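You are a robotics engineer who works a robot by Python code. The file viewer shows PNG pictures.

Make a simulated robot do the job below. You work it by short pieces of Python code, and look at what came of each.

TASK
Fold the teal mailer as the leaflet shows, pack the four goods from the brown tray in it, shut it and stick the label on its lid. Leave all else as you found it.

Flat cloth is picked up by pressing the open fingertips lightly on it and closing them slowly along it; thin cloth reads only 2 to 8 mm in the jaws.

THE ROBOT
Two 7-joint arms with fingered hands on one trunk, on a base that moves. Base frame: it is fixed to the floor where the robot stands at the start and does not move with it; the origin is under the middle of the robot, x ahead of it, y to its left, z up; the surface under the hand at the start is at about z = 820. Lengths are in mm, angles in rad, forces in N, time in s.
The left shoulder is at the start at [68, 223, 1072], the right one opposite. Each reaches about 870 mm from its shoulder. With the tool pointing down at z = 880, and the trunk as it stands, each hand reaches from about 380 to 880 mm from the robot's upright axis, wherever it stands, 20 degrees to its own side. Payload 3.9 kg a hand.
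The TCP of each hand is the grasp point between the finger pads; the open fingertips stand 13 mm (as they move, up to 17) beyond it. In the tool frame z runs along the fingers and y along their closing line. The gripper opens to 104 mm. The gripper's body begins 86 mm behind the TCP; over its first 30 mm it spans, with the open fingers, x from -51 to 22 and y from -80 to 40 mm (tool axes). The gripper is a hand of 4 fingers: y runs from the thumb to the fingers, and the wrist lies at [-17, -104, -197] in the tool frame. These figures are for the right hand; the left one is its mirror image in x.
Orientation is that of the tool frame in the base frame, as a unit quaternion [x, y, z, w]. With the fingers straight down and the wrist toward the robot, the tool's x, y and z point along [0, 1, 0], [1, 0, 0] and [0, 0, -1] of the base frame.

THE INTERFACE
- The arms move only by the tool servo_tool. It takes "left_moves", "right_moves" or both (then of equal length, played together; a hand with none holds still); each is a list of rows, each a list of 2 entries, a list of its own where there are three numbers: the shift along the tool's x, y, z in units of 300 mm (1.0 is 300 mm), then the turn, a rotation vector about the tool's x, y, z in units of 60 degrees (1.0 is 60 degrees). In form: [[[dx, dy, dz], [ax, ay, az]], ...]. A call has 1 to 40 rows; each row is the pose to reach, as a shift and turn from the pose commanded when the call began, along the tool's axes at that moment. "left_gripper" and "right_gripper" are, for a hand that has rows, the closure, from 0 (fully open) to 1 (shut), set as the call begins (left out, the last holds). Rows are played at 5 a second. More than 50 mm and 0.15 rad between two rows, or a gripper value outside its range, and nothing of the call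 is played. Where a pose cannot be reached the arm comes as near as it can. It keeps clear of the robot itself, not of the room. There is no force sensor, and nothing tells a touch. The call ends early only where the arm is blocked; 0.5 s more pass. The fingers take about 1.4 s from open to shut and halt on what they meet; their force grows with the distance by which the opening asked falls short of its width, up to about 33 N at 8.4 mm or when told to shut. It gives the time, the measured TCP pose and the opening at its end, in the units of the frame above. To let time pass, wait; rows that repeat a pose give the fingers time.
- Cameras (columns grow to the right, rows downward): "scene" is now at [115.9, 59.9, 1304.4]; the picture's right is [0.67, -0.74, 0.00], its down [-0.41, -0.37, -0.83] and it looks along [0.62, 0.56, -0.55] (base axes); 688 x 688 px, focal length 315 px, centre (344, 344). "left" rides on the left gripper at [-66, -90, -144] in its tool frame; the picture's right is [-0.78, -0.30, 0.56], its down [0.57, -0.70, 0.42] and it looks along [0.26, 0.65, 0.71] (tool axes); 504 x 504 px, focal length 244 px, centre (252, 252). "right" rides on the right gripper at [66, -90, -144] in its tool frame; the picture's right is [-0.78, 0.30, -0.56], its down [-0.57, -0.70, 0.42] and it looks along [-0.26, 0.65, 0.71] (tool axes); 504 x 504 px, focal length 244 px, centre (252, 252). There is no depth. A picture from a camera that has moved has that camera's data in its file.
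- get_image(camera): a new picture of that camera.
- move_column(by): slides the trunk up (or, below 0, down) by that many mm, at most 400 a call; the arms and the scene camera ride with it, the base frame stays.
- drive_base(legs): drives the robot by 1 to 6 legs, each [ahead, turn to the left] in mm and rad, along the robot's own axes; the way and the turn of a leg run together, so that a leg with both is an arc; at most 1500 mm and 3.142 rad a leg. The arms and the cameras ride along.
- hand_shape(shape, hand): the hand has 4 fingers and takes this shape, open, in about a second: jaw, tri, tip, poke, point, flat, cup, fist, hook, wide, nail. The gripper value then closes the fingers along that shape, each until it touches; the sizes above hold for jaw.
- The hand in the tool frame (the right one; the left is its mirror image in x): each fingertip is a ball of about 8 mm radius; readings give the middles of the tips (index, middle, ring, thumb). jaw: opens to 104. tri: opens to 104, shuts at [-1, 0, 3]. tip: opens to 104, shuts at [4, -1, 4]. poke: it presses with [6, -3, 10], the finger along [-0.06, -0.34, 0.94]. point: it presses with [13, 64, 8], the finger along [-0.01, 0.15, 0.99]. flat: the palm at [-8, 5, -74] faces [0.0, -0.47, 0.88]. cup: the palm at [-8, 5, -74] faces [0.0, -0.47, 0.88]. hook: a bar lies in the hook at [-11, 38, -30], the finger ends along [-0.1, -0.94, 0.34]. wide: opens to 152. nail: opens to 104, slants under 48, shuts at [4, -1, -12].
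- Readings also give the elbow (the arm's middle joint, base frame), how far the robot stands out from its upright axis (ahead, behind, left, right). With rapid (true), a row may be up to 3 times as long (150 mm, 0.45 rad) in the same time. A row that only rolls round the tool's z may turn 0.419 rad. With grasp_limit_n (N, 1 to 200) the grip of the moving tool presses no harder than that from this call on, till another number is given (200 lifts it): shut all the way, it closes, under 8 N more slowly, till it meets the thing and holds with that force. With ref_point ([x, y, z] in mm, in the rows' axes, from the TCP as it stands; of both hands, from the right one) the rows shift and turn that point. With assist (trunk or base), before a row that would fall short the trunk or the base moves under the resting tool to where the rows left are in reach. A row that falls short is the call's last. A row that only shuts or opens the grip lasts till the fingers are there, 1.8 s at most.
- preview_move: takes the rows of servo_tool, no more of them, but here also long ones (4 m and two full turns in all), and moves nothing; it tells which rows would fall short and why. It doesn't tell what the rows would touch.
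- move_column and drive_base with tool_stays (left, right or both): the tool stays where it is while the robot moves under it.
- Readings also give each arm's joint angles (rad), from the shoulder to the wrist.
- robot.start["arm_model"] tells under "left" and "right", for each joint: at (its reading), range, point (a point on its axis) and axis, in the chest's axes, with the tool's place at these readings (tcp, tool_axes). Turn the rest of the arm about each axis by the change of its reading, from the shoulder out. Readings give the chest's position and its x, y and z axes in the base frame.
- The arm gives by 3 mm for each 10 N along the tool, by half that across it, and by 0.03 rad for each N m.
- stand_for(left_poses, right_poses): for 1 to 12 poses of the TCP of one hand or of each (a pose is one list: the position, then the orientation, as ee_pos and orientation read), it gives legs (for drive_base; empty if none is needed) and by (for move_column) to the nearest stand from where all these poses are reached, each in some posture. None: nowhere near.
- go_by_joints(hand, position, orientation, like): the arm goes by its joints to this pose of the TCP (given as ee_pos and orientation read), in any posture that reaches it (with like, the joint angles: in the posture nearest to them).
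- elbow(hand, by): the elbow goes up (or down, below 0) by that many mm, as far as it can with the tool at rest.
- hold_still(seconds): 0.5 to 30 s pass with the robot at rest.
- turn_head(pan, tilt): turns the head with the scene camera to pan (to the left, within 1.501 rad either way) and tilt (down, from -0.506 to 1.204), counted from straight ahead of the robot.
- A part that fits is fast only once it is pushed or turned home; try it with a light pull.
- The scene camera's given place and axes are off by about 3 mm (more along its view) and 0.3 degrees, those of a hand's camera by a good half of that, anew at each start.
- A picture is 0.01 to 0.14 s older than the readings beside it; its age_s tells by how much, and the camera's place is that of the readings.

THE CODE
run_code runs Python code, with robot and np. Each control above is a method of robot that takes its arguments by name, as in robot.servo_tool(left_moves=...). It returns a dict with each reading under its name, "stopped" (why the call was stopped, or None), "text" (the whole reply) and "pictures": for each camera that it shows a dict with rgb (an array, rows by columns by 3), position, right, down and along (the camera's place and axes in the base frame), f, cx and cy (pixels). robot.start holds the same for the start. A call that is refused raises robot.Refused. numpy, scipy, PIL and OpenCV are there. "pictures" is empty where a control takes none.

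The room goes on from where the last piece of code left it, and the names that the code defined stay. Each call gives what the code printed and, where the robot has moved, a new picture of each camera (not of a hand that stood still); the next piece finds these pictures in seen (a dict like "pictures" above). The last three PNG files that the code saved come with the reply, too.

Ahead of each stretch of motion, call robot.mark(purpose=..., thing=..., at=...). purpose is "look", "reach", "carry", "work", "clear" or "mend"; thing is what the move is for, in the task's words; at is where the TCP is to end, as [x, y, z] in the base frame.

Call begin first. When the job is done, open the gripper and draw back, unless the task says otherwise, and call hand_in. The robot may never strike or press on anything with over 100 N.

Request:
begin()

```text
The code runs in /workdir/runs/start0.
clock: 0.0
left_ee_pos: [392.5, 491.1, 998.4]
left_orientation: [0.707, 0.707, 0.0, 0.0]
left_grip_width: 103.8
left_shape: jaw
left_fingertips: [[-11.8, 59.2, 3.2], [10.9, 59.2, 3.7], [35.8, 60.2, 0.0], [0.5, -59.5, 1.3]]
left_joint angles: [-0.103, 0.96, 0.855, 2.246, 1.248, -1.841, 0.164]
left_elbow: [63.8, 473.6, 926.2]
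right_ee_pos: [600.7, 81.1, 993.7]
right_orientation: [0.707, 0.707, 0.0, 0.0]
right_grip_width: 103.5
right_shape: jaw
right_fingertips: [[12.0, 58.9, 2.7], [-11.0, 60.3, 4.2], [-35.1, 59.7, 0.0], [0.0, -60.0, 0.7]]
right_joint angles: [1.723, 0.59, -1.201, 1.337, -1.957, 1.447, -2.026]
right_elbow: [367.6, -253.6, 1163.0]
trunk travel left (down, up): [-525.0, 415.0]
robot x, y, heading: [1.0, 0.8, -0.0]
stands out: [678.0, 235.0, 547.0, 320.0]
chest position: [-1.3, 0.4, 1072.9]
chest axes: [[1.0, 0.0, -0.0002], [0.0, 1.0, -0.0002], [0.0002, 0.0002, 1.0]]
head pan, tilt: [0.738, 0.586]
at 0 s; pictures: scene, right, left
```

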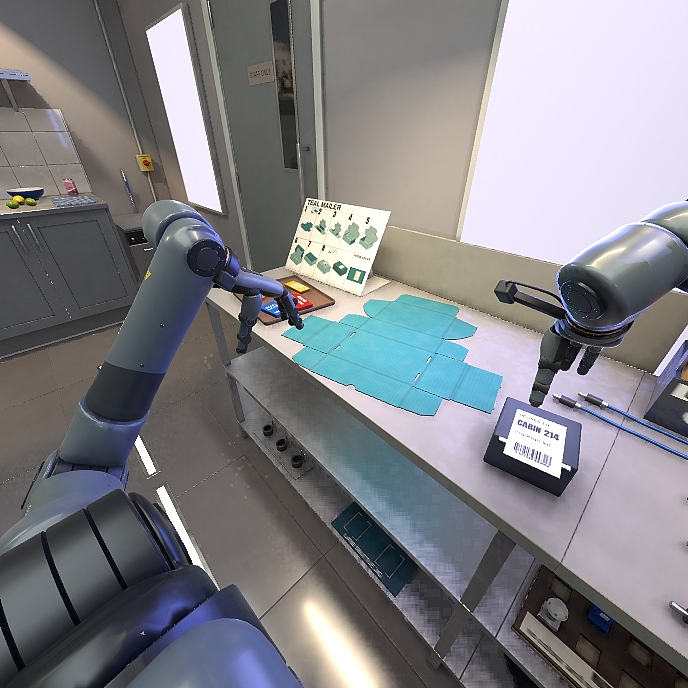

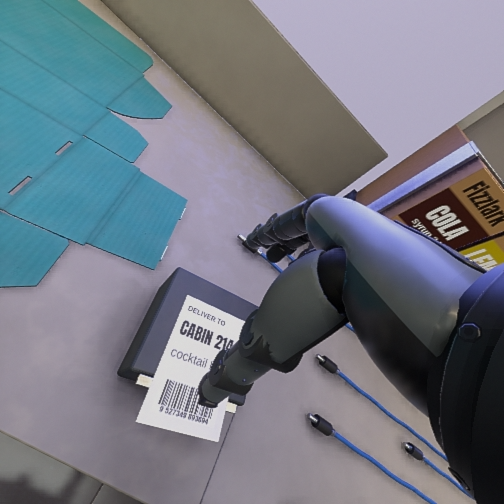

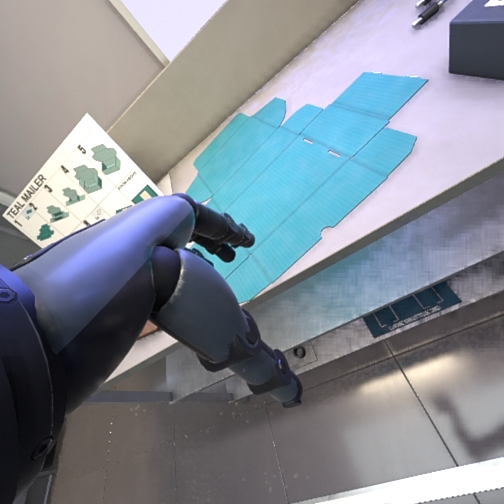

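```python
import numpy as np, cv2
from PIL import Image
print(robot.start.keys())
P=robot.start['pictures']
for k,v in P.items():
    print(k,{a:b for a,b in v.items() if a!='rgb'})
def crop(pic,box,scale,name):
    im=Image.fromarray(pic['rgb'] if isinstance(pic,dict) else pic).crop(box)
    im=im.resize((int(im.width*scale),int(im.height*scale)),Image.LANCZOS)
    im.save(name)
crop(P['scene'],(270,185,400,305),8,'a.png')
crop(P['scene'],(230,260,530,440),4,'b.png')
print(robot.start['arm_model'])
print(robot.start['text'])
```

```text
dict_keys(['stopped', 'text', 'clock', 'left_ee_pos', 'left_orientation', 'left_grip_width', 'left_shape', 'left_fingertips', 'left_joint angles', 'left_elbow', 'right_ee_pos', 'right_orientation', 'right_grip_width', 'right_shape', 'right_fingertips', 'right_joint angles', 'right_elbow', 'trunk travel left (down, up)', 'robot x, y, heading', 'stands out', 'chest position', 'chest axes', 'head pan, tilt', 'pictures', 'arm_model'])
scene {'position': array([ 115.9,   59.9, 1304.4]), 'right': array([ 0.6727, -0.7399,  0.    ]), 'down': array([-0.4093, -0.3722, -0.833 ]), 'along': array([ 0.6163,  0.5604, -0.5532]), 'f': 314.6, 'cx': 344.0, 'cy': 344.0, 'age_s': 0.029}
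right {'position': array([ 511.1,  145.1, 1138. ]), 'right': array([ 0.2962, -0.7767,  0.5559]), 'down': array([-0.7016, -0.5718, -0.4253]), 'along': array([ 0.6481, -0.264 , -0.7142]), 'f': 243.6, 'cx': 252.0, 'cy': 252.0, 'age_s': 0.053}
left {'position': array([ 302.7,  424.9, 1141.9]), 'right': array([-0.2961, -0.7756, -0.5575]), 'down': array([-0.7012,  0.5728, -0.4244]), 'along': array([ 0.6486,  0.2652, -0.7134]), 'f': 243.6, 'cx': 252.0, 'cy': 252.0, 'age_s': 0.041}
{'left': {'at': [-0.10315, 0.96028, 0.85486, 2.24554, 1.24861, -1.8422, 0.16389], 'range': [[-1.15192, 2.96706], [-0.40143, 2.56563], [-2.56563, 2.56563], [0.03491, 2.51327], [-2.86234, 2.86234], [-2.00713, 2.00713], [-3.00197, 3.00197]], 'point': [[69.8, 153.4, 0.1], [67.7, 222.8, 0.2], [60.7, 293.8, -49.2], [65.1, 472.9, -147.9], [141.4, 483.2, -65.2], [288.0, 507.5, 123.1], [321.1, 507.5, 79.2]], 'axis': [[0.0, -0.9553, -0.2957], [0.9947, 0.0304, -0.0982], [0.0812, -0.8182, 0.5692], [0.7091, -0.3538, -0.6099], [-0.5976, 0.1573, -0.7862], [-0.1303, -0.9866, -0.0983], [-0.602, -0.0001, 0.7985]], 'slides': [False, False, False, False, False, False, False], 'tcp': [392.4, 490.7, -73.4], 'tool_axes': [[0.0, 1.0, 0.0001], [1.0, 0.0, 0.0002], [0.0002, 0.0001, -1.0]]}, 'right': {'at': [1.72247, 0.59044, -1.20114, 1.33762, -1.95651, 1.44705, -2.02598], 'range': [[-1.15192, 2.96706], [-0.40143, 2.56563], [-2.56563, 2.56563], [0.03491, 2.51327], [-2.86234, 2.86234], [-2.00713, 2.00713], [-3.00197, 3.00197]], 'point': [[69.8, -153.7, 0.1], [90.1, -216.3, 22.6], [172.3, -236.3, 42.0], [370.3, -254.1, 90.6], [442.4, -170.2, 114.1], [496.1, 63.4, 118.9], [529.2, 63.4, 75.0]], 'axis': [[0.0, -0.9554, 0.2954], [0.1512, -0.292, -0.9444], [0.9471, -0.2308, 0.223], [-0.2432, -0.063, 0.9679], [0.4226, 0.8913, 0.1642],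 [-0.7174, 0.4397, -0.5404], [0.6018, 0.0004, -0.7986]], 'slides': [False, False, False, False, False, False, False], 'tcp': [600.6, 80.3, -77.6], 'tool_axes': [[-0.0001, 1.0, 0.0004], [1.0, 0.0001, 0.0], [0.0, 0.0004, -1.0]]}}
clock: 0.0
left_ee_pos: [392.5, 491.1, 998.4]
left_orientation: [0.707, 0.707, 0.0, 0.0]
left_grip_width: 103.8
left_shape: jaw
left_fingertips: [[-11.8, 59.2, 3.2], [10.9, 59.2, 3.7], [35.8, 60.2, 0.0], [0.5, -59.5, 1.3]]
left_joint angles: [-0.103, 0.96, 0.855, 2.246, 1.248, -1.841, 0.164]
left_elbow: [63.8, 473.6, 926.2]
right_ee_pos: [600.7, 81.1, 993.7]
right_orientation: [0.707, 0.707, 0.0, 0.0]
right_grip_width: 103.5
right_shape: jaw
right_fingertips: [[12.0, 58.9, 2.7], [-11.0, 60.3, 4.2], [-35.1, 59.7, 0.0], [0.0, -60.0, 0.7]]
right_joint angles: [1.723, 0.59, -1.201, 1.337, -1.957, 1.447, -2.026]
right_elbow: [367.6, -253.6, 1163.0]
trunk travel left (down, up): [-525.0, 415.0]
robot x, y, heading: [1.0, 0.8, -0.0]
stands out: [678.0, 235.0, 547.0, 320.0]
chest position: [-1.3, 0.4, 1072.9]
chest axes: [[1.0, 0.0, -0.0002], [0.0, 1.0, -0.0002], [0.0002, 0.0002, 1.0]]
head pan, tilt: [0.738, 0.586]
at 0 s; pictures: a.png, b.png
```

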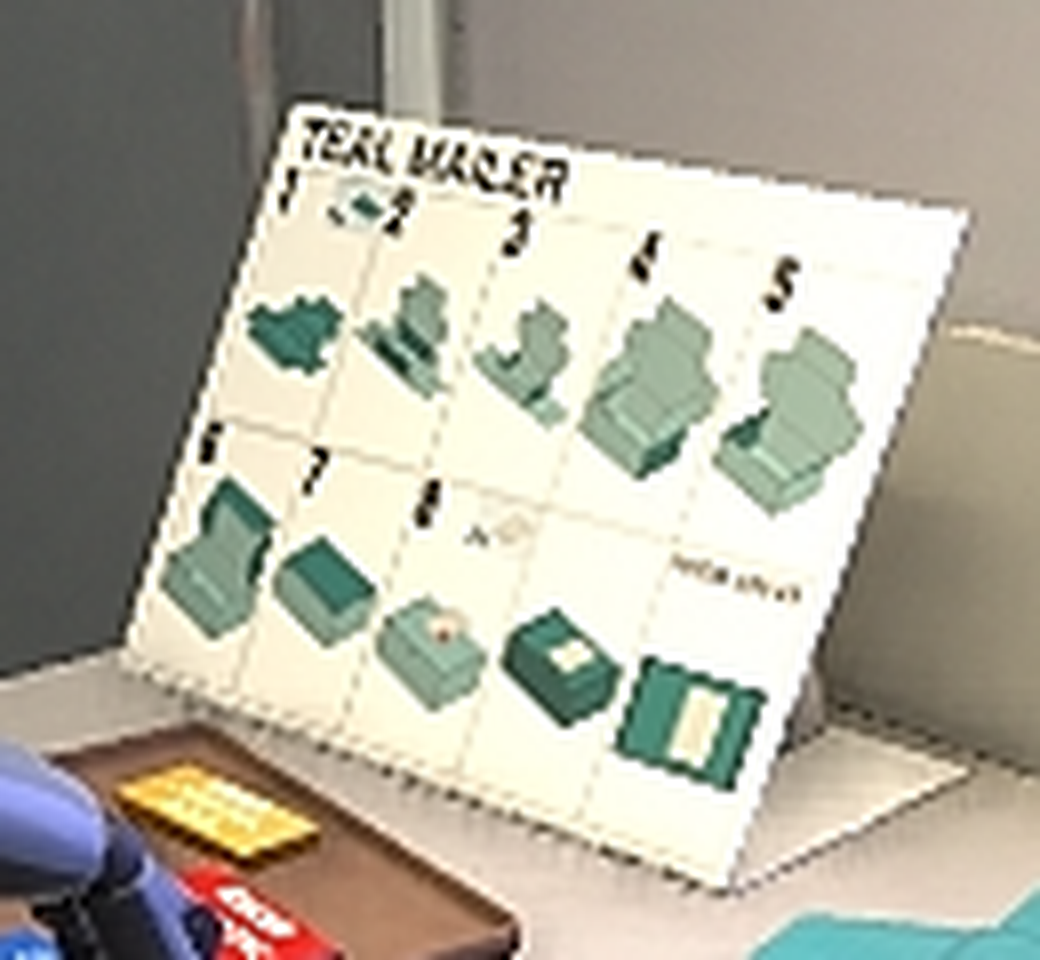

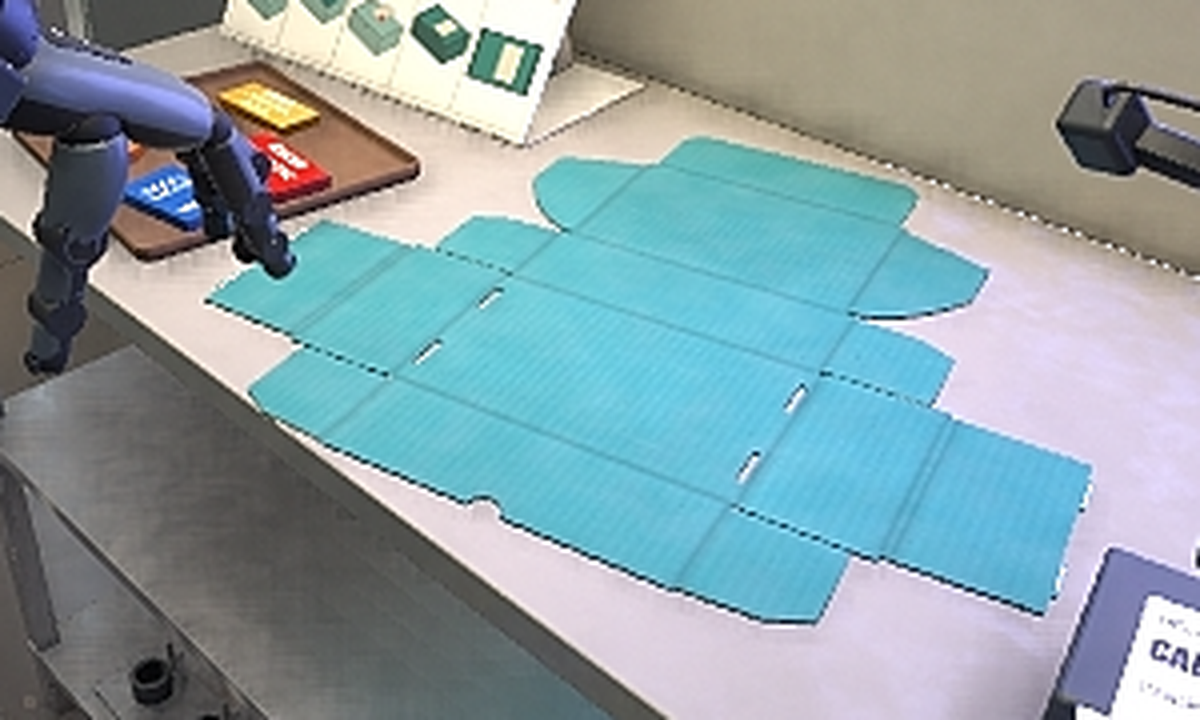

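```python
def proj(pic,X):
    X=np.asarray(X,float); d=X-pic['position']
    z=d@pic['along']
    return np.stack([pic['cx']+pic['f']*(d@pic['right'])/z, pic['cy']+pic['f']*(d@pic['down'])/z],-1)
def ray(pic,u,v):
    d=pic['along']+pic['right']*(u-pic['cx'])/pic['f']+pic['down']*(v-pic['cy'])/pic['f']
    return d/np.linalg.norm(d)
def onz(pic,u,v,z):
    d=ray(pic,u,v); return pic['position']+d*(z-pic['position'][2])/d[2]
def tri(obs):
    A=np.zeros((3,3));b=np.zeros(3)
    for pic,u,v in obs:
        d=ray(pic,u,v);M=np.eye(3)-np.outer(d,d);A+=M;b+=M@pic['position']
    X=np.linalg.solve(A,b)
    return X,[np.round(proj(p,X)-[u,v],1) for p,u,v in obs]
def rect(pic,z,xr,yr,s,name=None,grid=50):
    xs=np.arange(xr[1],xr[0],-1/s); ys=np.arange(yr[1],yr[0],-1/s)
    Y,X=np.meshgrid(ys,xs)
    pts=np.stack([X,Y,np.full_like(X,z)],-1)
    uv=proj(pic,pts).astype(np.float32)
    im=cv2.remap(np.ascontiguousarray(pic['rgb']),uv[...,0]-0.5,uv[...,1]-0.5,cv2.INTER_CUBIC)
    im[((pts-pic['position'])@pic['along'])<=0]=0
    if grid:
        ov=im.copy()
        for x in np.arange(np.ceil(xr[0]/grid)*grid,xr[1],grid):
            r=int(round((xr[1]-x)*s)); cv2.line(ov,(0,r),(im.shape[1],r),(255,0,0),1); cv2.putText(im,str(int(x)),(2,r-2),0,0.4,(255,255,0),1);cv2.putText(ov,str(int(x)),(2,r-2),0,0.4,(255,255,0),1)
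        for y in np.arange(np.ceil(yr[0]/grid)*grid,yr[1],grid):
            c=int(round((yr[1]-y)*s)); cv2.line(ov,(c,0),(c,im.shape[0]),(255,0,0),1); cv2.putText(im,str(int(y)),(c+2,12),0,0.4,(255,255,0),1);cv2.putText(ov,str(int(y)),(c+2,12),0,0.4,(255,255,0),1)
        im=cv2.addWeighted(im,0.7,ov,0.3,0)
    if name: Image.fromarray(im).save(name)
    return im
for k,n in zip(['scene','left','right'],['a.png','b.png','c.png']):
    rect(P[k],820,(400,1050),(-50,1150),1.1,n)
```

```text
at 0 s; pictures: a.png, b.png, c.png
```

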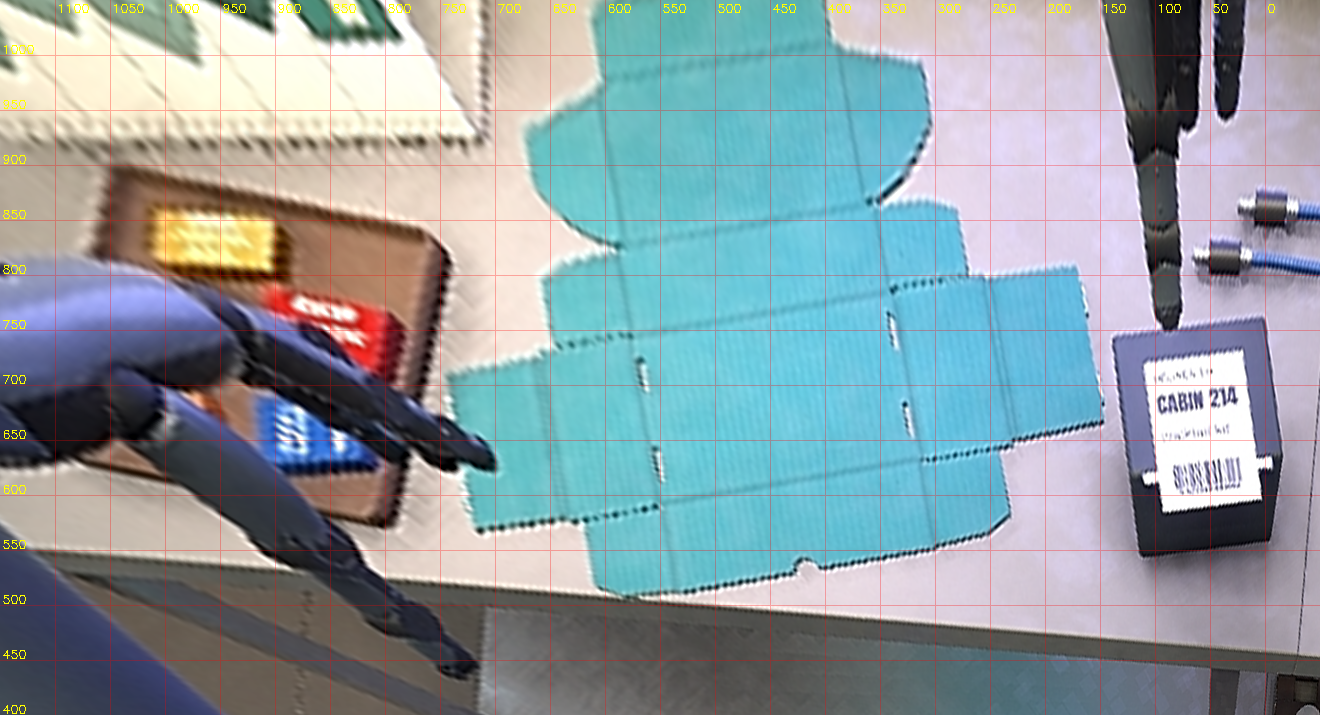

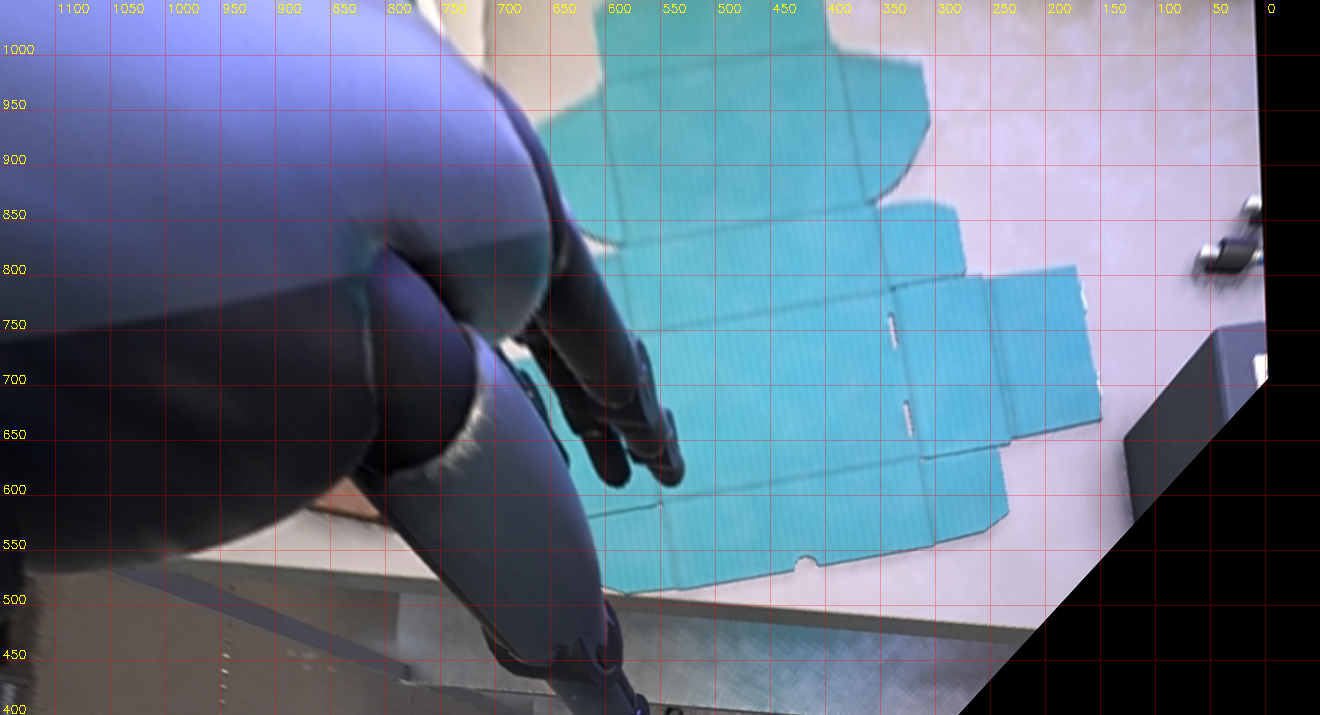

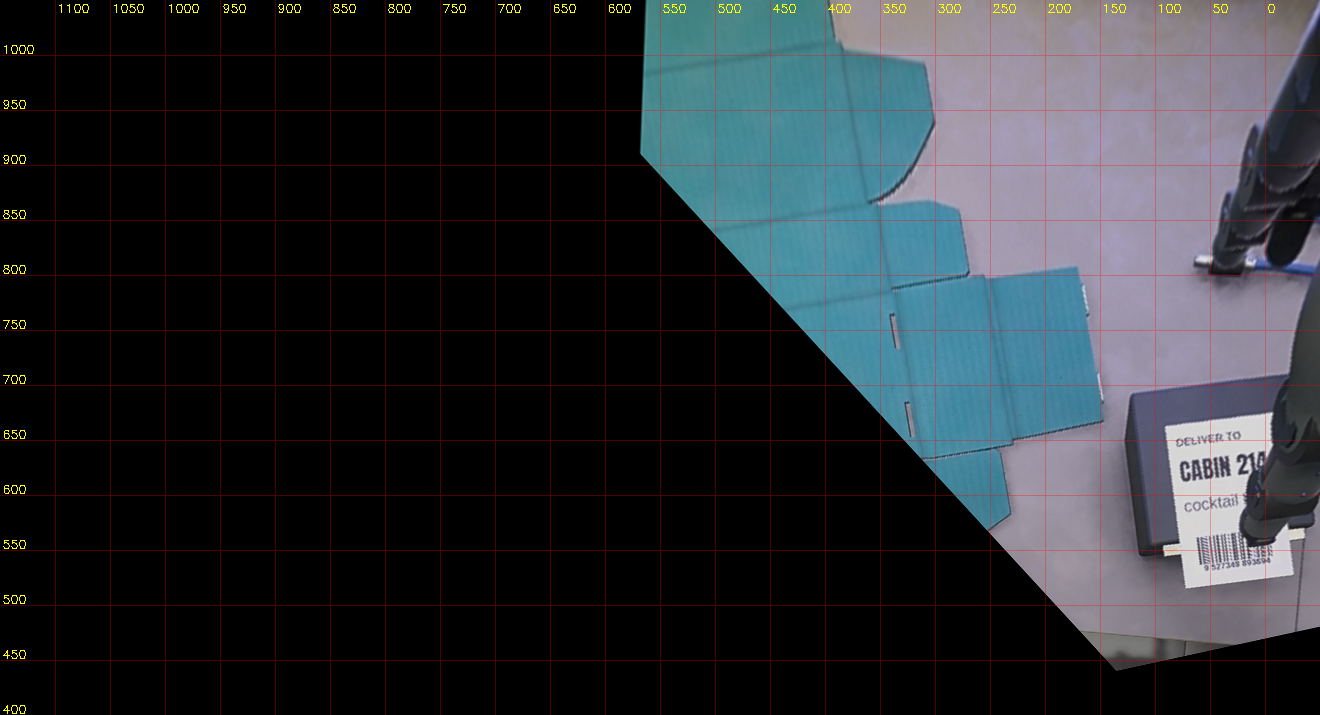

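```python
def frame(x,y,th,z=820):
    c,s=np.cos(th),np.sin(th)
    T=np.eye(4);T[:3,:3]=[[c,-s,0],[s,c,0],[0,0,1]];T[:3,3]=[x,y,z];return T
BF=frame(689.5,444.5,np.radians(9.9))
def W(p,F=None):
    F=BF if F is None else F
    return np.asarray(p,float)@F[:3,:3].T+F[:3,3]
def Bx(p,F=None):
    F=BF if F is None else F
    return (np.asarray(p,float)-F[:3,3])@F[:3,:3]
def rectB(pic,z,xr,yr,s,name=None,grid=20,F=None):
    F=BF if F is None else F
    q=dict(pic);q['position']=Bx(pic['position'],F)
    for k in('right','down','along'):q[k]=pic[k]@F[:3,:3]
    return rect(q,z,xr,yr,s,name,grid)
rectB(P['right'],1.5,(-180,420),(-320,60),2.4,'a.png')
rectB(P['left'],1.5,(-180,420),(-320,320),2,'b.png')
rectB(P['scene'],1.5,(-180,420),(-320,320),2,'c.png')
```

```text
at 0 s; pictures: a.png, b.png, c.png
```

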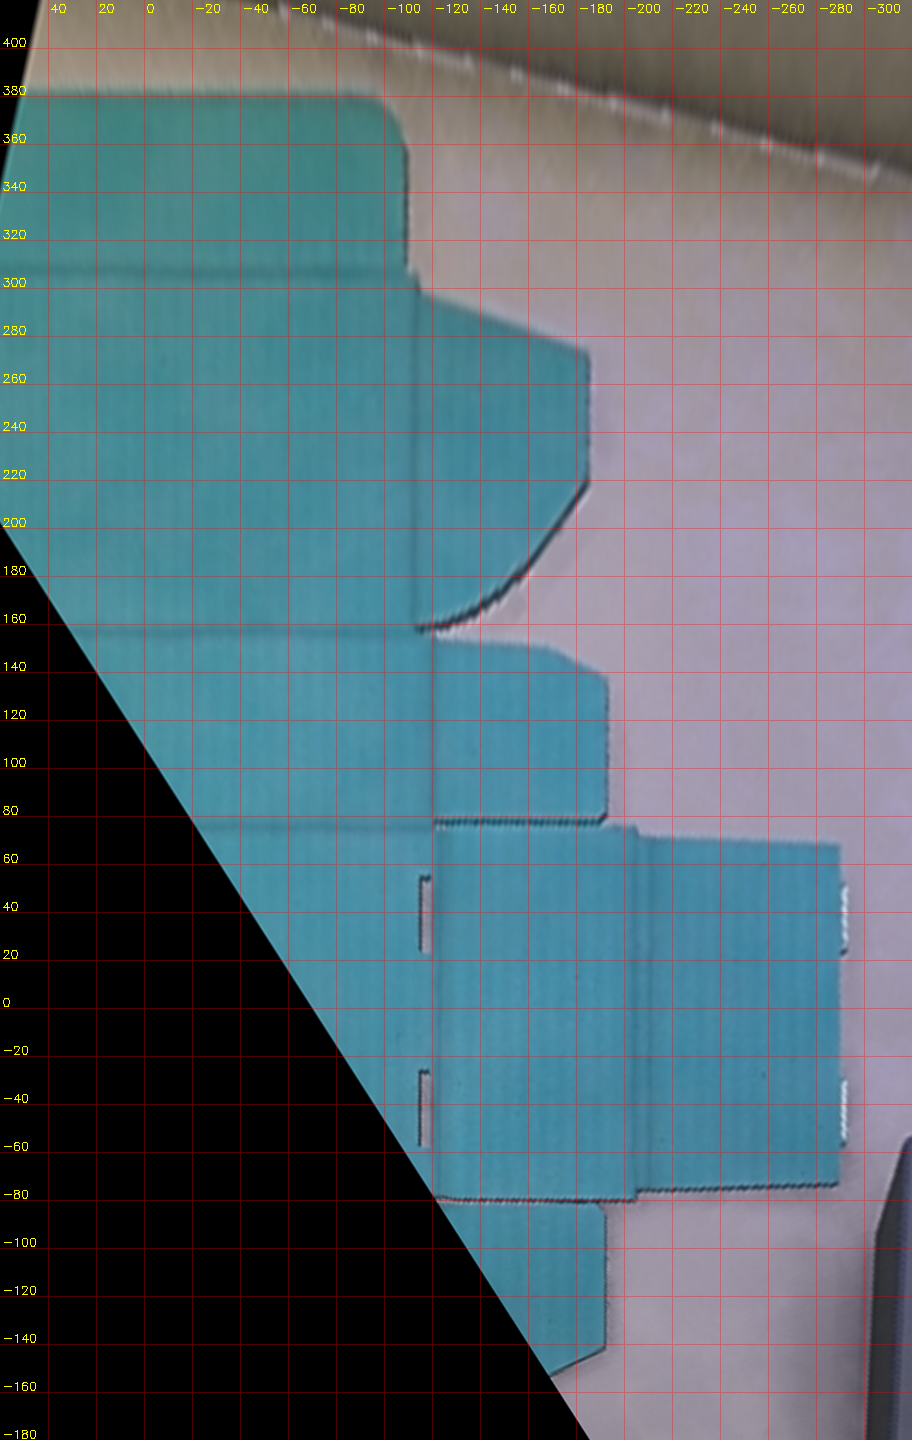

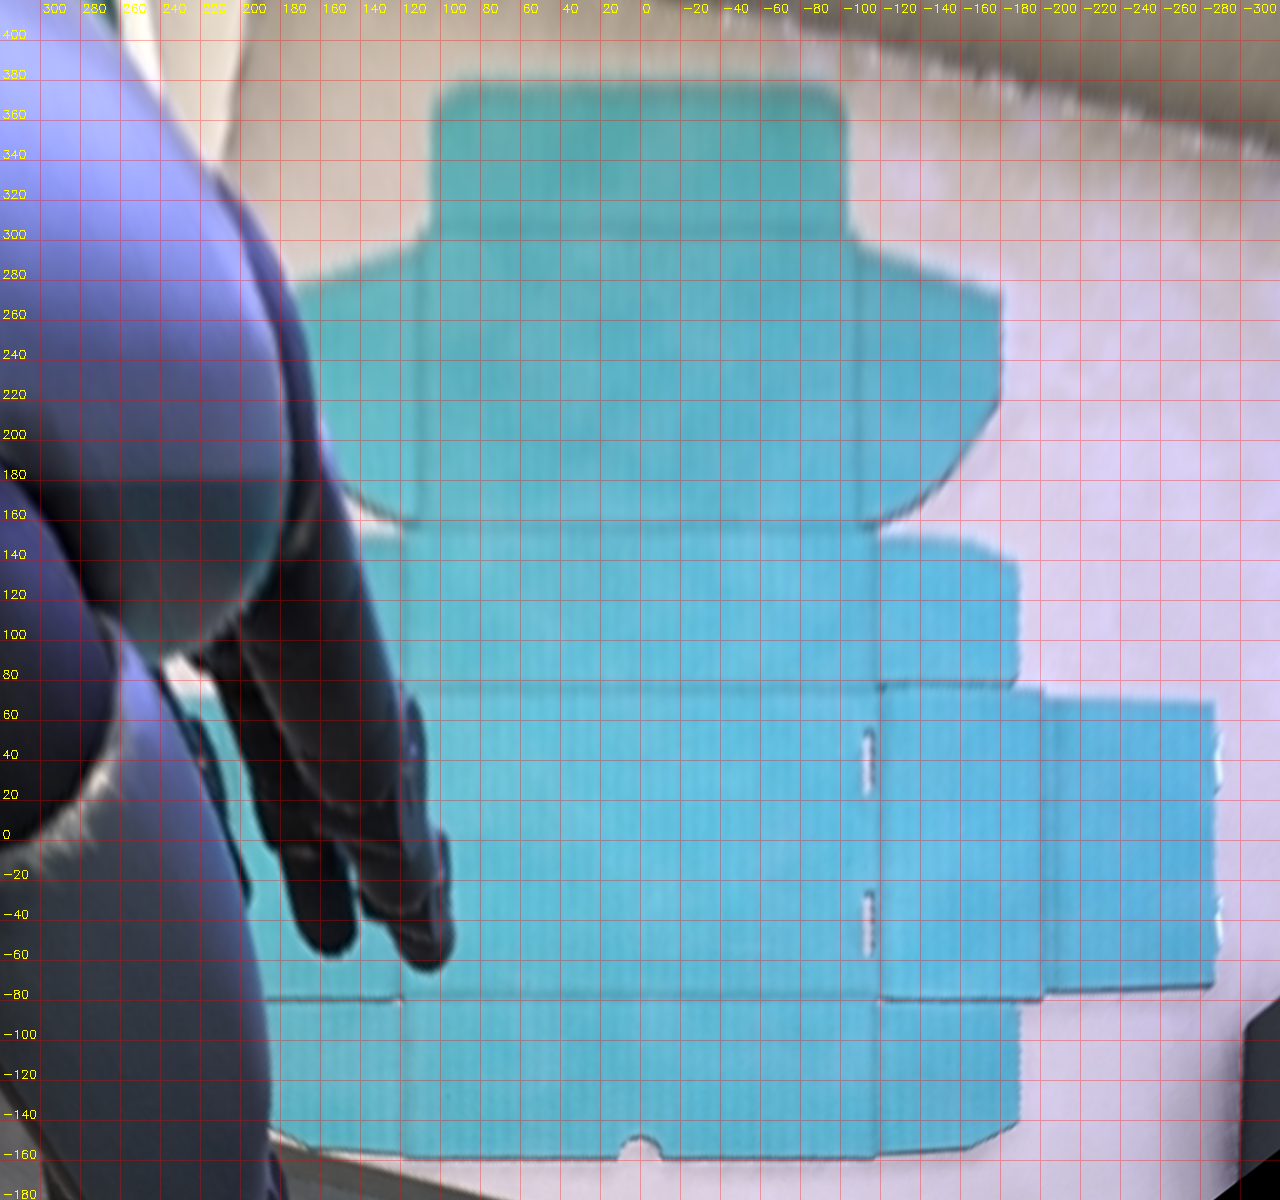

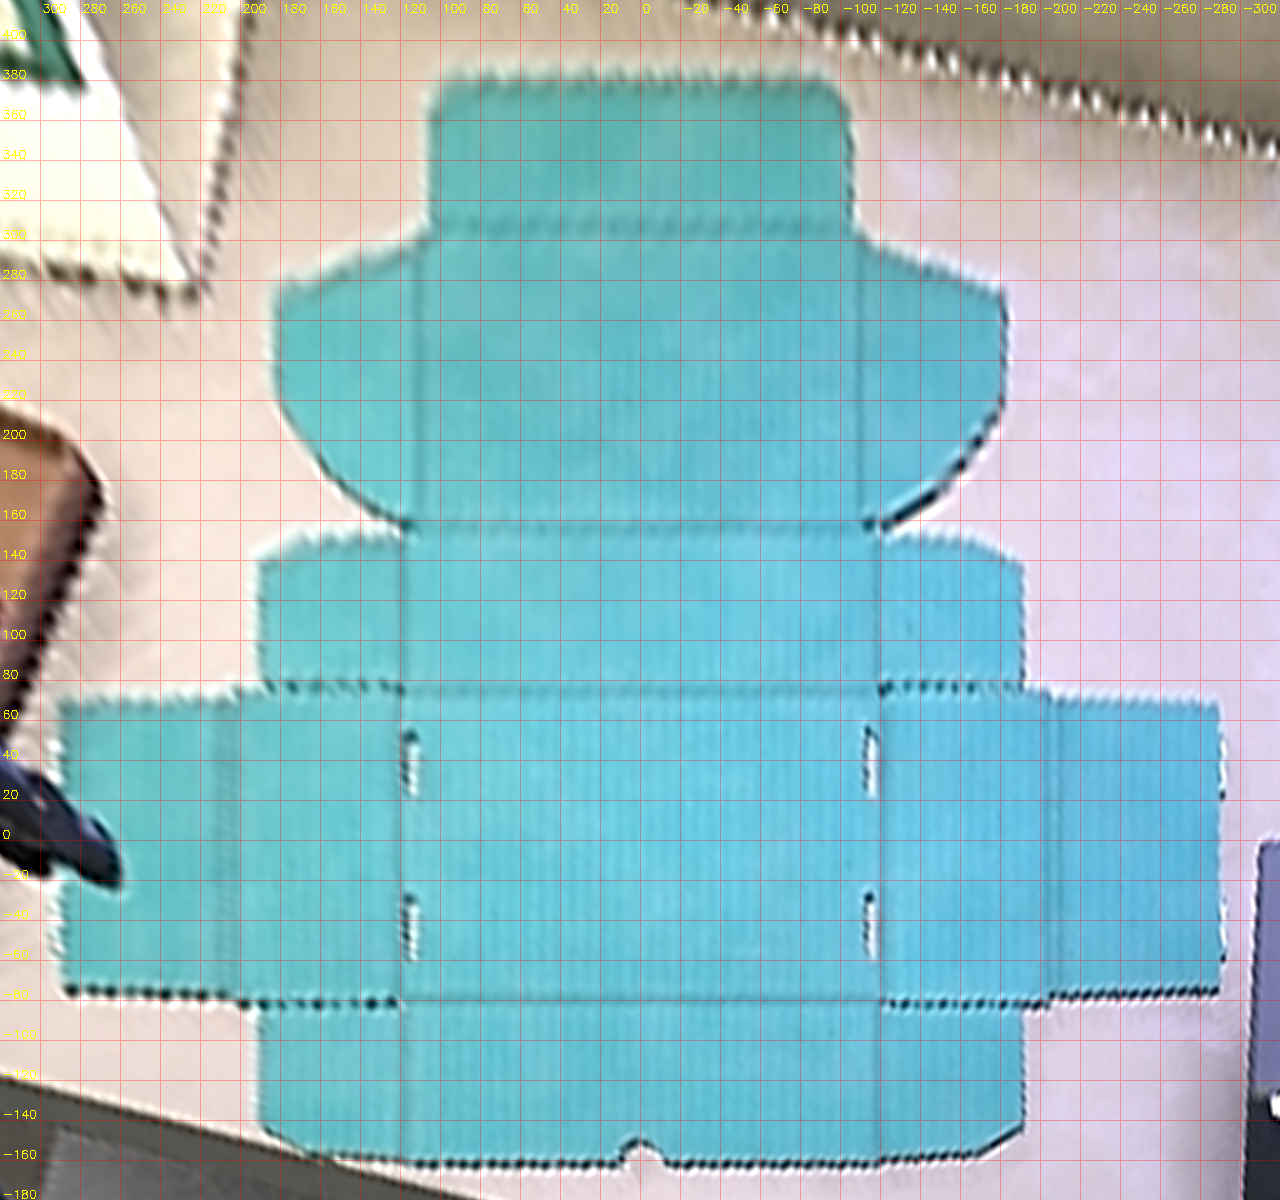

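```python
from scipy.spatial.transform import Rotation as Rot, Slerp
from scipy.optimize import least_squares
AM=robot.start['arm_model']
def fk(h,q,full=False):
    m=AM[h];R=np.eye(3);t=np.zeros(3);pts=[];axs=[]
    for i in range(7):
        p=np.array(m['point'][i]);a=np.array(m['axis'][i]);a=a/np.linalg.norm(a)
        pts.append(R@p+t);axs.append(R@a)
        th=q[i]-m['at'][i];K=np.array([[0,-a[2],a[1]],[a[2],0,-a[0]],[-a[1],a[0],0]])
        Ri=np.eye(3)+np.sin(th)*K+(1-np.cos(th))*K@K
        t=R@(p-Ri@p)+t;R=R@Ri
    P_=R@np.array(m['tcp'])+t;RR=R@np.array(m['tool_axes']).T
    return (P_,RR,np.array(pts),np.array(axs)) if full else (P_,RR)
def ik(h,p,R,q0,w=0.5,margin=0.06):
    rg=np.array(AM[h]['range']);lo=rg[:,0]+margin;hi=rg[:,1]-margin;q0=np.clip(q0,lo+1e-3,hi-1e-3)
    def f(q):
        a,b=fk(h,q);return np.r_[a-p,200*Rot.from_matrix(b@R.T).as_rotvec(),w*(q-q0)]
    def J(q):
        a,b,pts,axs=fk(h,q,True)
        return np.vstack([np.cross(axs,a-pts).T,200*axs.T,w*np.eye(7)])
    s=least_squares(f,q0,J,bounds=(lo,hi),max_nfev=60)
    return s.x,np.linalg.norm(s.fun[:6])
R0=np.array([[0,1,0],[1,0,0],[0,0,-1.]])
def ori(psi,alpha=0,roll=0):
    # psi: heading of the tool's y; alpha: fingers tilted toward that heading (wrist lower); roll about the heading axis
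    return Rot.from_euler('z',psi,degrees=True).as_matrix()@Rot.from_euler('x',roll,degrees=True).as_matrix()@Rot.from_euler('y',-alpha,degrees=True).as_matrix()@R0
print(ori(0,30).round(2))
rng=np.random.default_rng(0)
def sols(h,p,R,n=12):
    rg=np.array(AM[h]['range']);out=[]
    for i in range(n):
        q,e=ik(h,p,R,rng.uniform(rg[:,0],rg[:,1])*0.7,0.05)
        if e<2: out.append(q)
    return out
qR=np.array(robot.start['right_joint angles']);qL=np.array(robot.start['left_joint angles'])
tests=[((-160,0,5),0,35),((0,-290,5),90,35),((0,-100,160),90,0),((0,-110,30),90,0),((116,-190,5),90,35),((245,-183,5),70,35),((340,-105,5),60,35),((0,-30,5),45,0),((-230,-370,75),0,70),((60,-80,260),45,30),((0,0,90),0,70)]
for D in (520,600):
  for H in (252,400,500):
    print('D',D,'H',H)
    for p,psi,al in tests:
        pc=np.array(p)+[D,0,-H]
        s=sols('right',pc,ori(psi,al),8)
        qn=np.array([0.6,0.7,-0.6,1.6,0,0,0])
        s.sort(key=lambda q:np.linalg.norm(q-qR))
        print('  ',p,psi,al,len(s),s[0].round(2) if s else None, (fk('right',s[0],True)[2][3]+[-D,0,H]).round() if s else None)
```

```text
[[ 0.    0.87  0.5 ]
 [ 1.    0.    0.  ]
 [ 0.    0.5  -0.87]]
D 520 H 252
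   (-160, 0, 5) 0 35 4 [ 1.98  0.22 -1.89  2.35 -2.43  1.95 -0.5 ] [-165. -136.  365.]
   (0, -290, 5) 90 35 7 [ 1.6   1.26 -2.21  1.19 -2.8  -1.44 -2.13] [-244. -434.  326.]
   (0, -100, 160) 90 0 7 [ 1.63  1.28 -1.54  1.62 -0.73  1.12  2.05] [-245. -428.  350.]
   (0, -110, 30) 90 0 5 [ 1.59  1.24 -1.84  1.66 -0.63  0.84  1.8 ] [-235. -425.  331.]
   (116, -190, 5) 90 35 6 [ 1.47  0.83 -1.98  0.69 -2.8  -1.46 -1.93] [-169. -347.  269.]
   (245, -183, 5) 70 35 0 None None
   (340, -105, 5) 60 35 0 None None
   (0, -30, 5) 45 0 6 [ 0.32 -0.25 -0.26  2.01  0.11 -1.77 -0.36] [-341. -139.   -6.]
   (-230, -370, 75) 0 70 6 [-1.09 -0.2   0.33  2.35 -0.63  0.83  0.99] [-685. -138.   87.]
   (60, -80, 260) 45 30 8 [ 1.06  1.41 -0.72  2.22  1.33 -0.64  0.48] [-293. -475.  285.]
   (0, 0, 90) 0 70 5 [-0.14  0.15 -0.73  2.31  1.79  0.69 -2.06] [-470. -247.  -37.]
D 520 H 400
   (-160, 0, 5) 0 35 6 [-0.17  0.52 -1.1   2.27  2.06  1.21 -1.88] [-489. -342.  138.]
   (0, -290, 5) 90 35 4 [ 0.52  0.84 -0.75  0.67 -0.69  1.6   1.  ] [-291. -410.  238.]
   (0, -100, 160) 90 0 4 [ 0.73  0.86 -0.58  1.55 -1.51  1.39  2.14] [-249. -406.  280.]
   (0, -110, 30) 90 0 5 [ 0.79  0.95 -1.05  1.41 -1.27  1.    1.88] [-251. -417.  296.]
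   (116, -190, 5) 90 35 0 None None
   (245, -183, 5) 70 35 0 None None
   (340, -105, 5) 60 35 0 None None
   (0, -30, 5) 45 0 8 [ 0.08 -0.23 -0.28  1.81  0.11 -1.38 -0.51] [-400. -148.  124.]
   (-230, -370, 75) 0 70 6 [ 0.19  1.57 -1.82  2.2   1.4   1.9  -0.66] [-432. -512.  373.]
   (60, -80, 260) 45 30 6 [ 0.37  0.65 -0.28  2.21  0.87 -1.01  0.06] [-316. -384.  195.]
   (0, 0, 90) 0 70 7 [-0.5  -0.34 -0.62  1.75  0.25  0.51 -0.79] [-545. -105.  151.]
D 520 H 500
   (-160, 0, 5) 0 35 5 [ 1.35 -0.17 -2.38  1.65 -2.8   1.85 -0.39] [-193.  -98.  399.]
   (0, -290, 5) 90 35 0 None None
   (0, -100, 160) 90 0 2 [ 0.4   0.23 -0.01  1.47 -2.24  1.73  1.82] [-302. -279.  253.]
   (0, -110, 30) 90 0 7 [ 1.62  0.54 -2.43  1.27 -2.75 -0.57 -2.05] [-143. -266.  528.]
   (116, -190, 5) 90 35 0 None None
   (245, -183, 5) 70 35 0 None None
   (340, -105, 5) 60 35 0 None None
   (0, -30, 5) 45 0 6 [ 0.09  0.03 -0.44  1.59  0.28 -1.05 -0.36] [-396. -218.  214.]
   (-230, -370, 75) 0 70 8 [-0.81  0.62 -0.08  1.49 -2.7  -1.19 -2.94] [-643. -370.  330.]
   (60, -80, 260) 45 30 7 [ 1.34  1.32 -1.57  1.87 -2.33  0.03 -2.35] [-259. -452.  544.]
   (0, 0, 90) 0 70 5 [-0.33 -0.34 -0.47  1.33  0.17  0.79 -0.61] [-505. -112.  237.]
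D 600 H 252
   (-160, 0, 5) 0 35 6 [ 2.54 -0.06 -2.17  2.17 -2.17  1.31 -0.16] [-357.  -32.  449.]
   (0, -290, 5) 90 35 7 [ 1.42  0.97 -2.02  0.64 -2.8  -1.64 -1.99] [-271. -384.  267.]
   (0, -100, 160) 90 0 6 [ 2.09 -0.31  2.08  1.16 -1.13 -1.92 -1.85] [-286.  -44.  345.]
   (0, -110, 30) 90 0 7 [ 1.29  0.99 -1.36  1.22 -0.89  1.13  1.85] [-276. -391.  254.]
   (116, -190, 5) 90 35 0 None None
   (245, -183, 5) 70 35 0 None None
   (340, -105, 5) 60 35 0 None None
   (0, -30, 5) 45 0 6 [ 0.57 -0.28 -0.04  1.69  0.12 -1.67 -0.45] [-364. -125.   29.]
   (-230, -370, 75) 0 70 4 [-1.09  0.6   0.48  2.31 -2.63 -0.52 -2.76] [-778. -359.  150.]
   (60, -80, 260) 45 30 5 [ 1.07 -0.25  0.44  1.77  0.34 -1.74 -0.52] [-277. -115.  126.]
   (0, 0, 90) 0 70 7 [-0.11 -0.2  -0.46  2.08  1.88  0.33 -2.25] [-534. -152.  -30.]
D 600 H 400
   (-160, 0, 5) 0 35 6 [-0.36  0.14 -0.84  1.79 -1.4  -0.75  1.43] [-618. -239.  122.]
   (0, -290, 5) 90 35 0 None None
   (0, -100, 160) 90 0 8 [ 1.38  0.98 -1.57  1.23 -0.74  1.03  1.78] [-270. -383.  419.]
   (0, -110, 30) 90 0 8 [ 1.78  0.52 -2.47  1.1  -2.8  -0.81 -1.84] [-225. -247.  472.]
   (116, -190, 5) 90 35 0 None None
   (245, -183, 5) 70 35 0 None None
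   (340, -105, 5) 60 35 0 None None
   (0, -30, 5) 45 0 6 [ 0.42  0.18 -0.48  1.56  0.48 -1.19 -0.18] [-381. -251.  149.]
   (-230, -370, 75) 0 70 8 [-0.85  0.66  0.1   1.86 -2.65 -0.84 -2.94] [-730. -380.  247.]
   (60, -80, 260) 45 30 8 [ 2.05  1.1  -2.2   1.62 -2.34 -0.2  -1.87] [-309. -371.  566.]
   (0, 0, 90) 0 70 8 [-0.09 -0.12 -0.57  1.67  0.99  0.55 -1.25] [-531. -172.  114.]
D 600 H 500
   (-160, 0, 5) 0 35 7 [-0.43  0.02 -0.65  1.82  1.8   0.54 -1.9 ] [-631. -206.  227.]
   (0, -290, 5) 90 35 0 None None
   (0, -100, 160) 90 0 8 [ 1.09  0.83 -1.32  1.08 -0.98  1.03  1.73] [-274. -369.  436.]
   (0, -110, 30) 90 0 6 [ 0.72 -0.16  0.43  0.93  0.33 -1.58 -1.61] [-321. -162.  298.]
   (116, -190, 5) 90 35 0 None None
   (245, -183, 5) 70 35 0 None None
   (340, -105, 5) 60 35 0 None None
   (0, -30, 5) 45 0 7 [ 0.37  0.03 -0.39  1.27  0.41 -0.98 -0.39] [-396. -212.  240.]
   (-230, -370, 75) 0 70 8 [-0.65  0.16  0.02  1.54 -0.05  0.97  0.24] [-692. -256.  257.]
   (60, -80, 260) 45 30 7 [ 1.88  0.92 -2.37  1.47 -1.72 -0.43 -2.49] [-269. -344.  623.]
   (0, 0, 90) 0 70 6 [-0.01 -0.25 -0.45  1.17  0.51  0.78 -0.75] [-505. -138.  223.]
at 0 s; pictures: none, as the robot has not moved
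```

```python
robot.mark(purpose='look',thing='the floor on the way to the mailer',at=[392,491,998])
r=robot.turn_head(pan=1.45,tilt=0.75)
print(r['text'])
```

```text
clock: 1.5
left_ee_pos: [392.5, 491.1, 998.4]
left_orientation: [0.707, 0.707, 0.0, 0.0]
left_grip_width: 103.8
left_shape: jaw
left_fingertips: [[-11.8, 59.2, 3.2], [10.9, 59.2, 3.7], [35.8, 60.2, 0.0], [0.5, -59.5, 1.3]]
left_joint angles: [-0.103, 0.96, 0.855, 2.246, 1.248, -1.841, 0.164]
left_elbow: [63.8, 473.6, 926.2]
right_ee_pos: [600.7, 81.1, 993.7]
right_orientation: [0.707, 0.707, 0.0, 0.0]
right_grip_width: 103.5
right_shape: jaw
right_fingertips: [[12.0, 58.9, 2.7], [-11.0, 60.3, 4.2], [-35.1, 59.7, 0.0], [0.0, -60.0, 0.7]]
right_joint angles: [1.723, 0.59, -1.201, 1.337, -1.957, 1.447, -2.026]
right_elbow: [367.6, -253.6, 1163.0]
trunk travel left (down, up): [-525.0, 415.0]
robot x, y, heading: [1.0, 0.8, -0.0]
stands out: [678.0, 235.0, 547.0, 320.0]
chest position: [-1.3, 0.4, 1072.9]
chest axes: [[1.0, 0.0, -0.0001], [0.0, 1.0, -0.0002], [0.0001, 0.0002, 1.0]]
head pan, tilt: [1.45, 0.75]
at 1 s; pictures: scene
```

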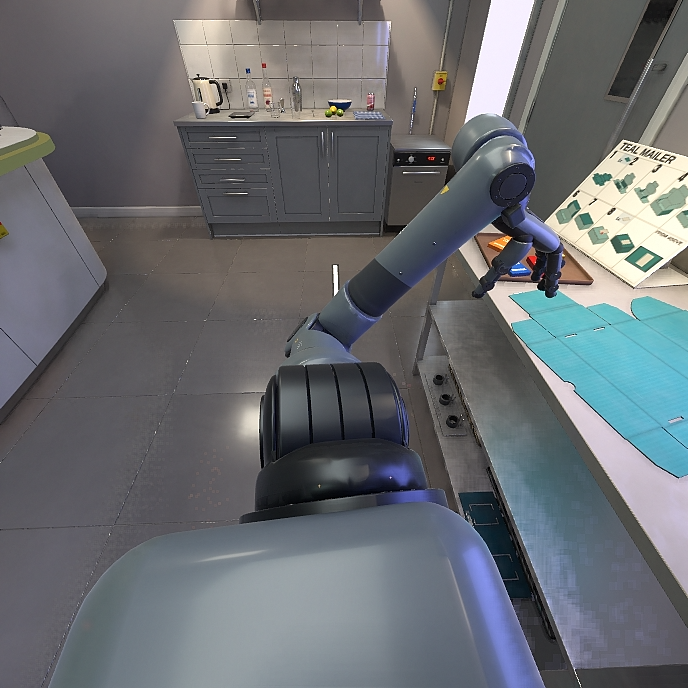

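```python
S1=seen['scene']
print(onz(S1,107,285,0),onz(S1,0,415,0))
crop(S1,(540,130,688,300),7,'a.png')
robot.mark(purpose='reach',thing='the teal mailer',at=[668,480,994])
r=robot.drive_base(legs=[[0,1.6],[250,0],[140,-1.53]])
print(r['text'])
r=robot.turn_head(pan=0.1,tilt=0.95)
print(r['text'])
```

```text
[-1468.01003462  2316.4610367      0.        ] [-1488.51826831  1155.08419613     0.        ]
clock: 11.2
left_ee_pos: [423.5, 870.0, 999.0]
left_orientation: [0.676, 0.737, 0.0, 0.0]
left_grip_width: 103.8
left_shape: jaw
left_fingertips: [[-11.8, 59.2, 3.2], [10.9, 59.2, 3.7], [35.8, 60.2, 0.0], [0.5, -59.5, 1.3]]
left_joint angles: [-0.103, 0.96, 0.855, 2.244, 1.248, -1.841, 0.164]
left_elbow: [99.3, 821.8, 925.4]
right_ee_pos: [667.7, 478.9, 994.2]
right_orientation: [0.675, 0.737, 0.0, 0.001]
right_grip_width: 103.5
right_shape: jaw
right_fingertips: [[12.0, 58.9, 2.7], [-11.0, 60.3, 4.2], [-35.8, 59.1, -0.3], [0.0, -60.0, 0.7]]
right_joint angles: [1.723, 0.59, -1.203, 1.335, -1.957, 1.447, -2.026]
right_elbow: [467.6, 127.5, 1163.7]
trunk travel left (down, up): [-525.0, 415.0]
robot x, y, heading: [75.3, 347.4, 0.089]
stands out: [679.0, 244.0, 547.0, 320.0]
chest position: [77.0, 345.7, 1072.7]
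chest axes: [[0.9962, 0.0875, -0.0002], [-0.0875, 0.9962, 0.0], [0.0002, 0.0, 1.0]]
head pan, tilt: [1.45, 0.75]
clock: 13.1
left_ee_pos: [423.4, 870.1, 999.0]
left_orientation: [0.676, 0.737, 0.0, 0.0]
left_grip_width: 103.8
left_shape: jaw
left_fingertips: [[-11.8, 59.2, 3.2], [10.9, 59.2, 3.7], [35.8, 60.2, 0.0], [0.5, -59.5, 1.3]]
left_joint angles: [-0.103, 0.96, 0.855, 2.244, 1.248, -1.841, 0.164]
left_elbow: [98.0, 823.6, 923.9]
right_ee_pos: [667.7, 479.0, 994.3]
right_orientation: [0.675, 0.737, 0.0, 0.001]
right_grip_width: 103.7
right_shape: jaw
right_fingertips: [[12.0, 58.9, 2.7], [-11.0, 60.3, 4.2], [-35.8, 59.1, -0.3], [0.0, -60.0, 0.7]]
right_joint angles: [1.723, 0.59, -1.203, 1.337, -1.957, 1.447, -2.026]
right_elbow: [467.6, 127.5, 1163.7]
trunk travel left (down, up): [-525.0, 415.0]
robot x, y, heading: [75.3, 347.4, 0.089]
stands out: [679.0, 244.0, 547.0, 320.0]
chest position: [76.9, 345.9, 1072.7]
chest axes: [[0.9962, 0.0875, -0.0001], [-0.0875, 0.9962, -0.0002], [0.0001, 0.0002, 1.0]]
head pan, tilt: [0.098, 0.949]
at 13 s; pictures: scene, right, left, a.png
```

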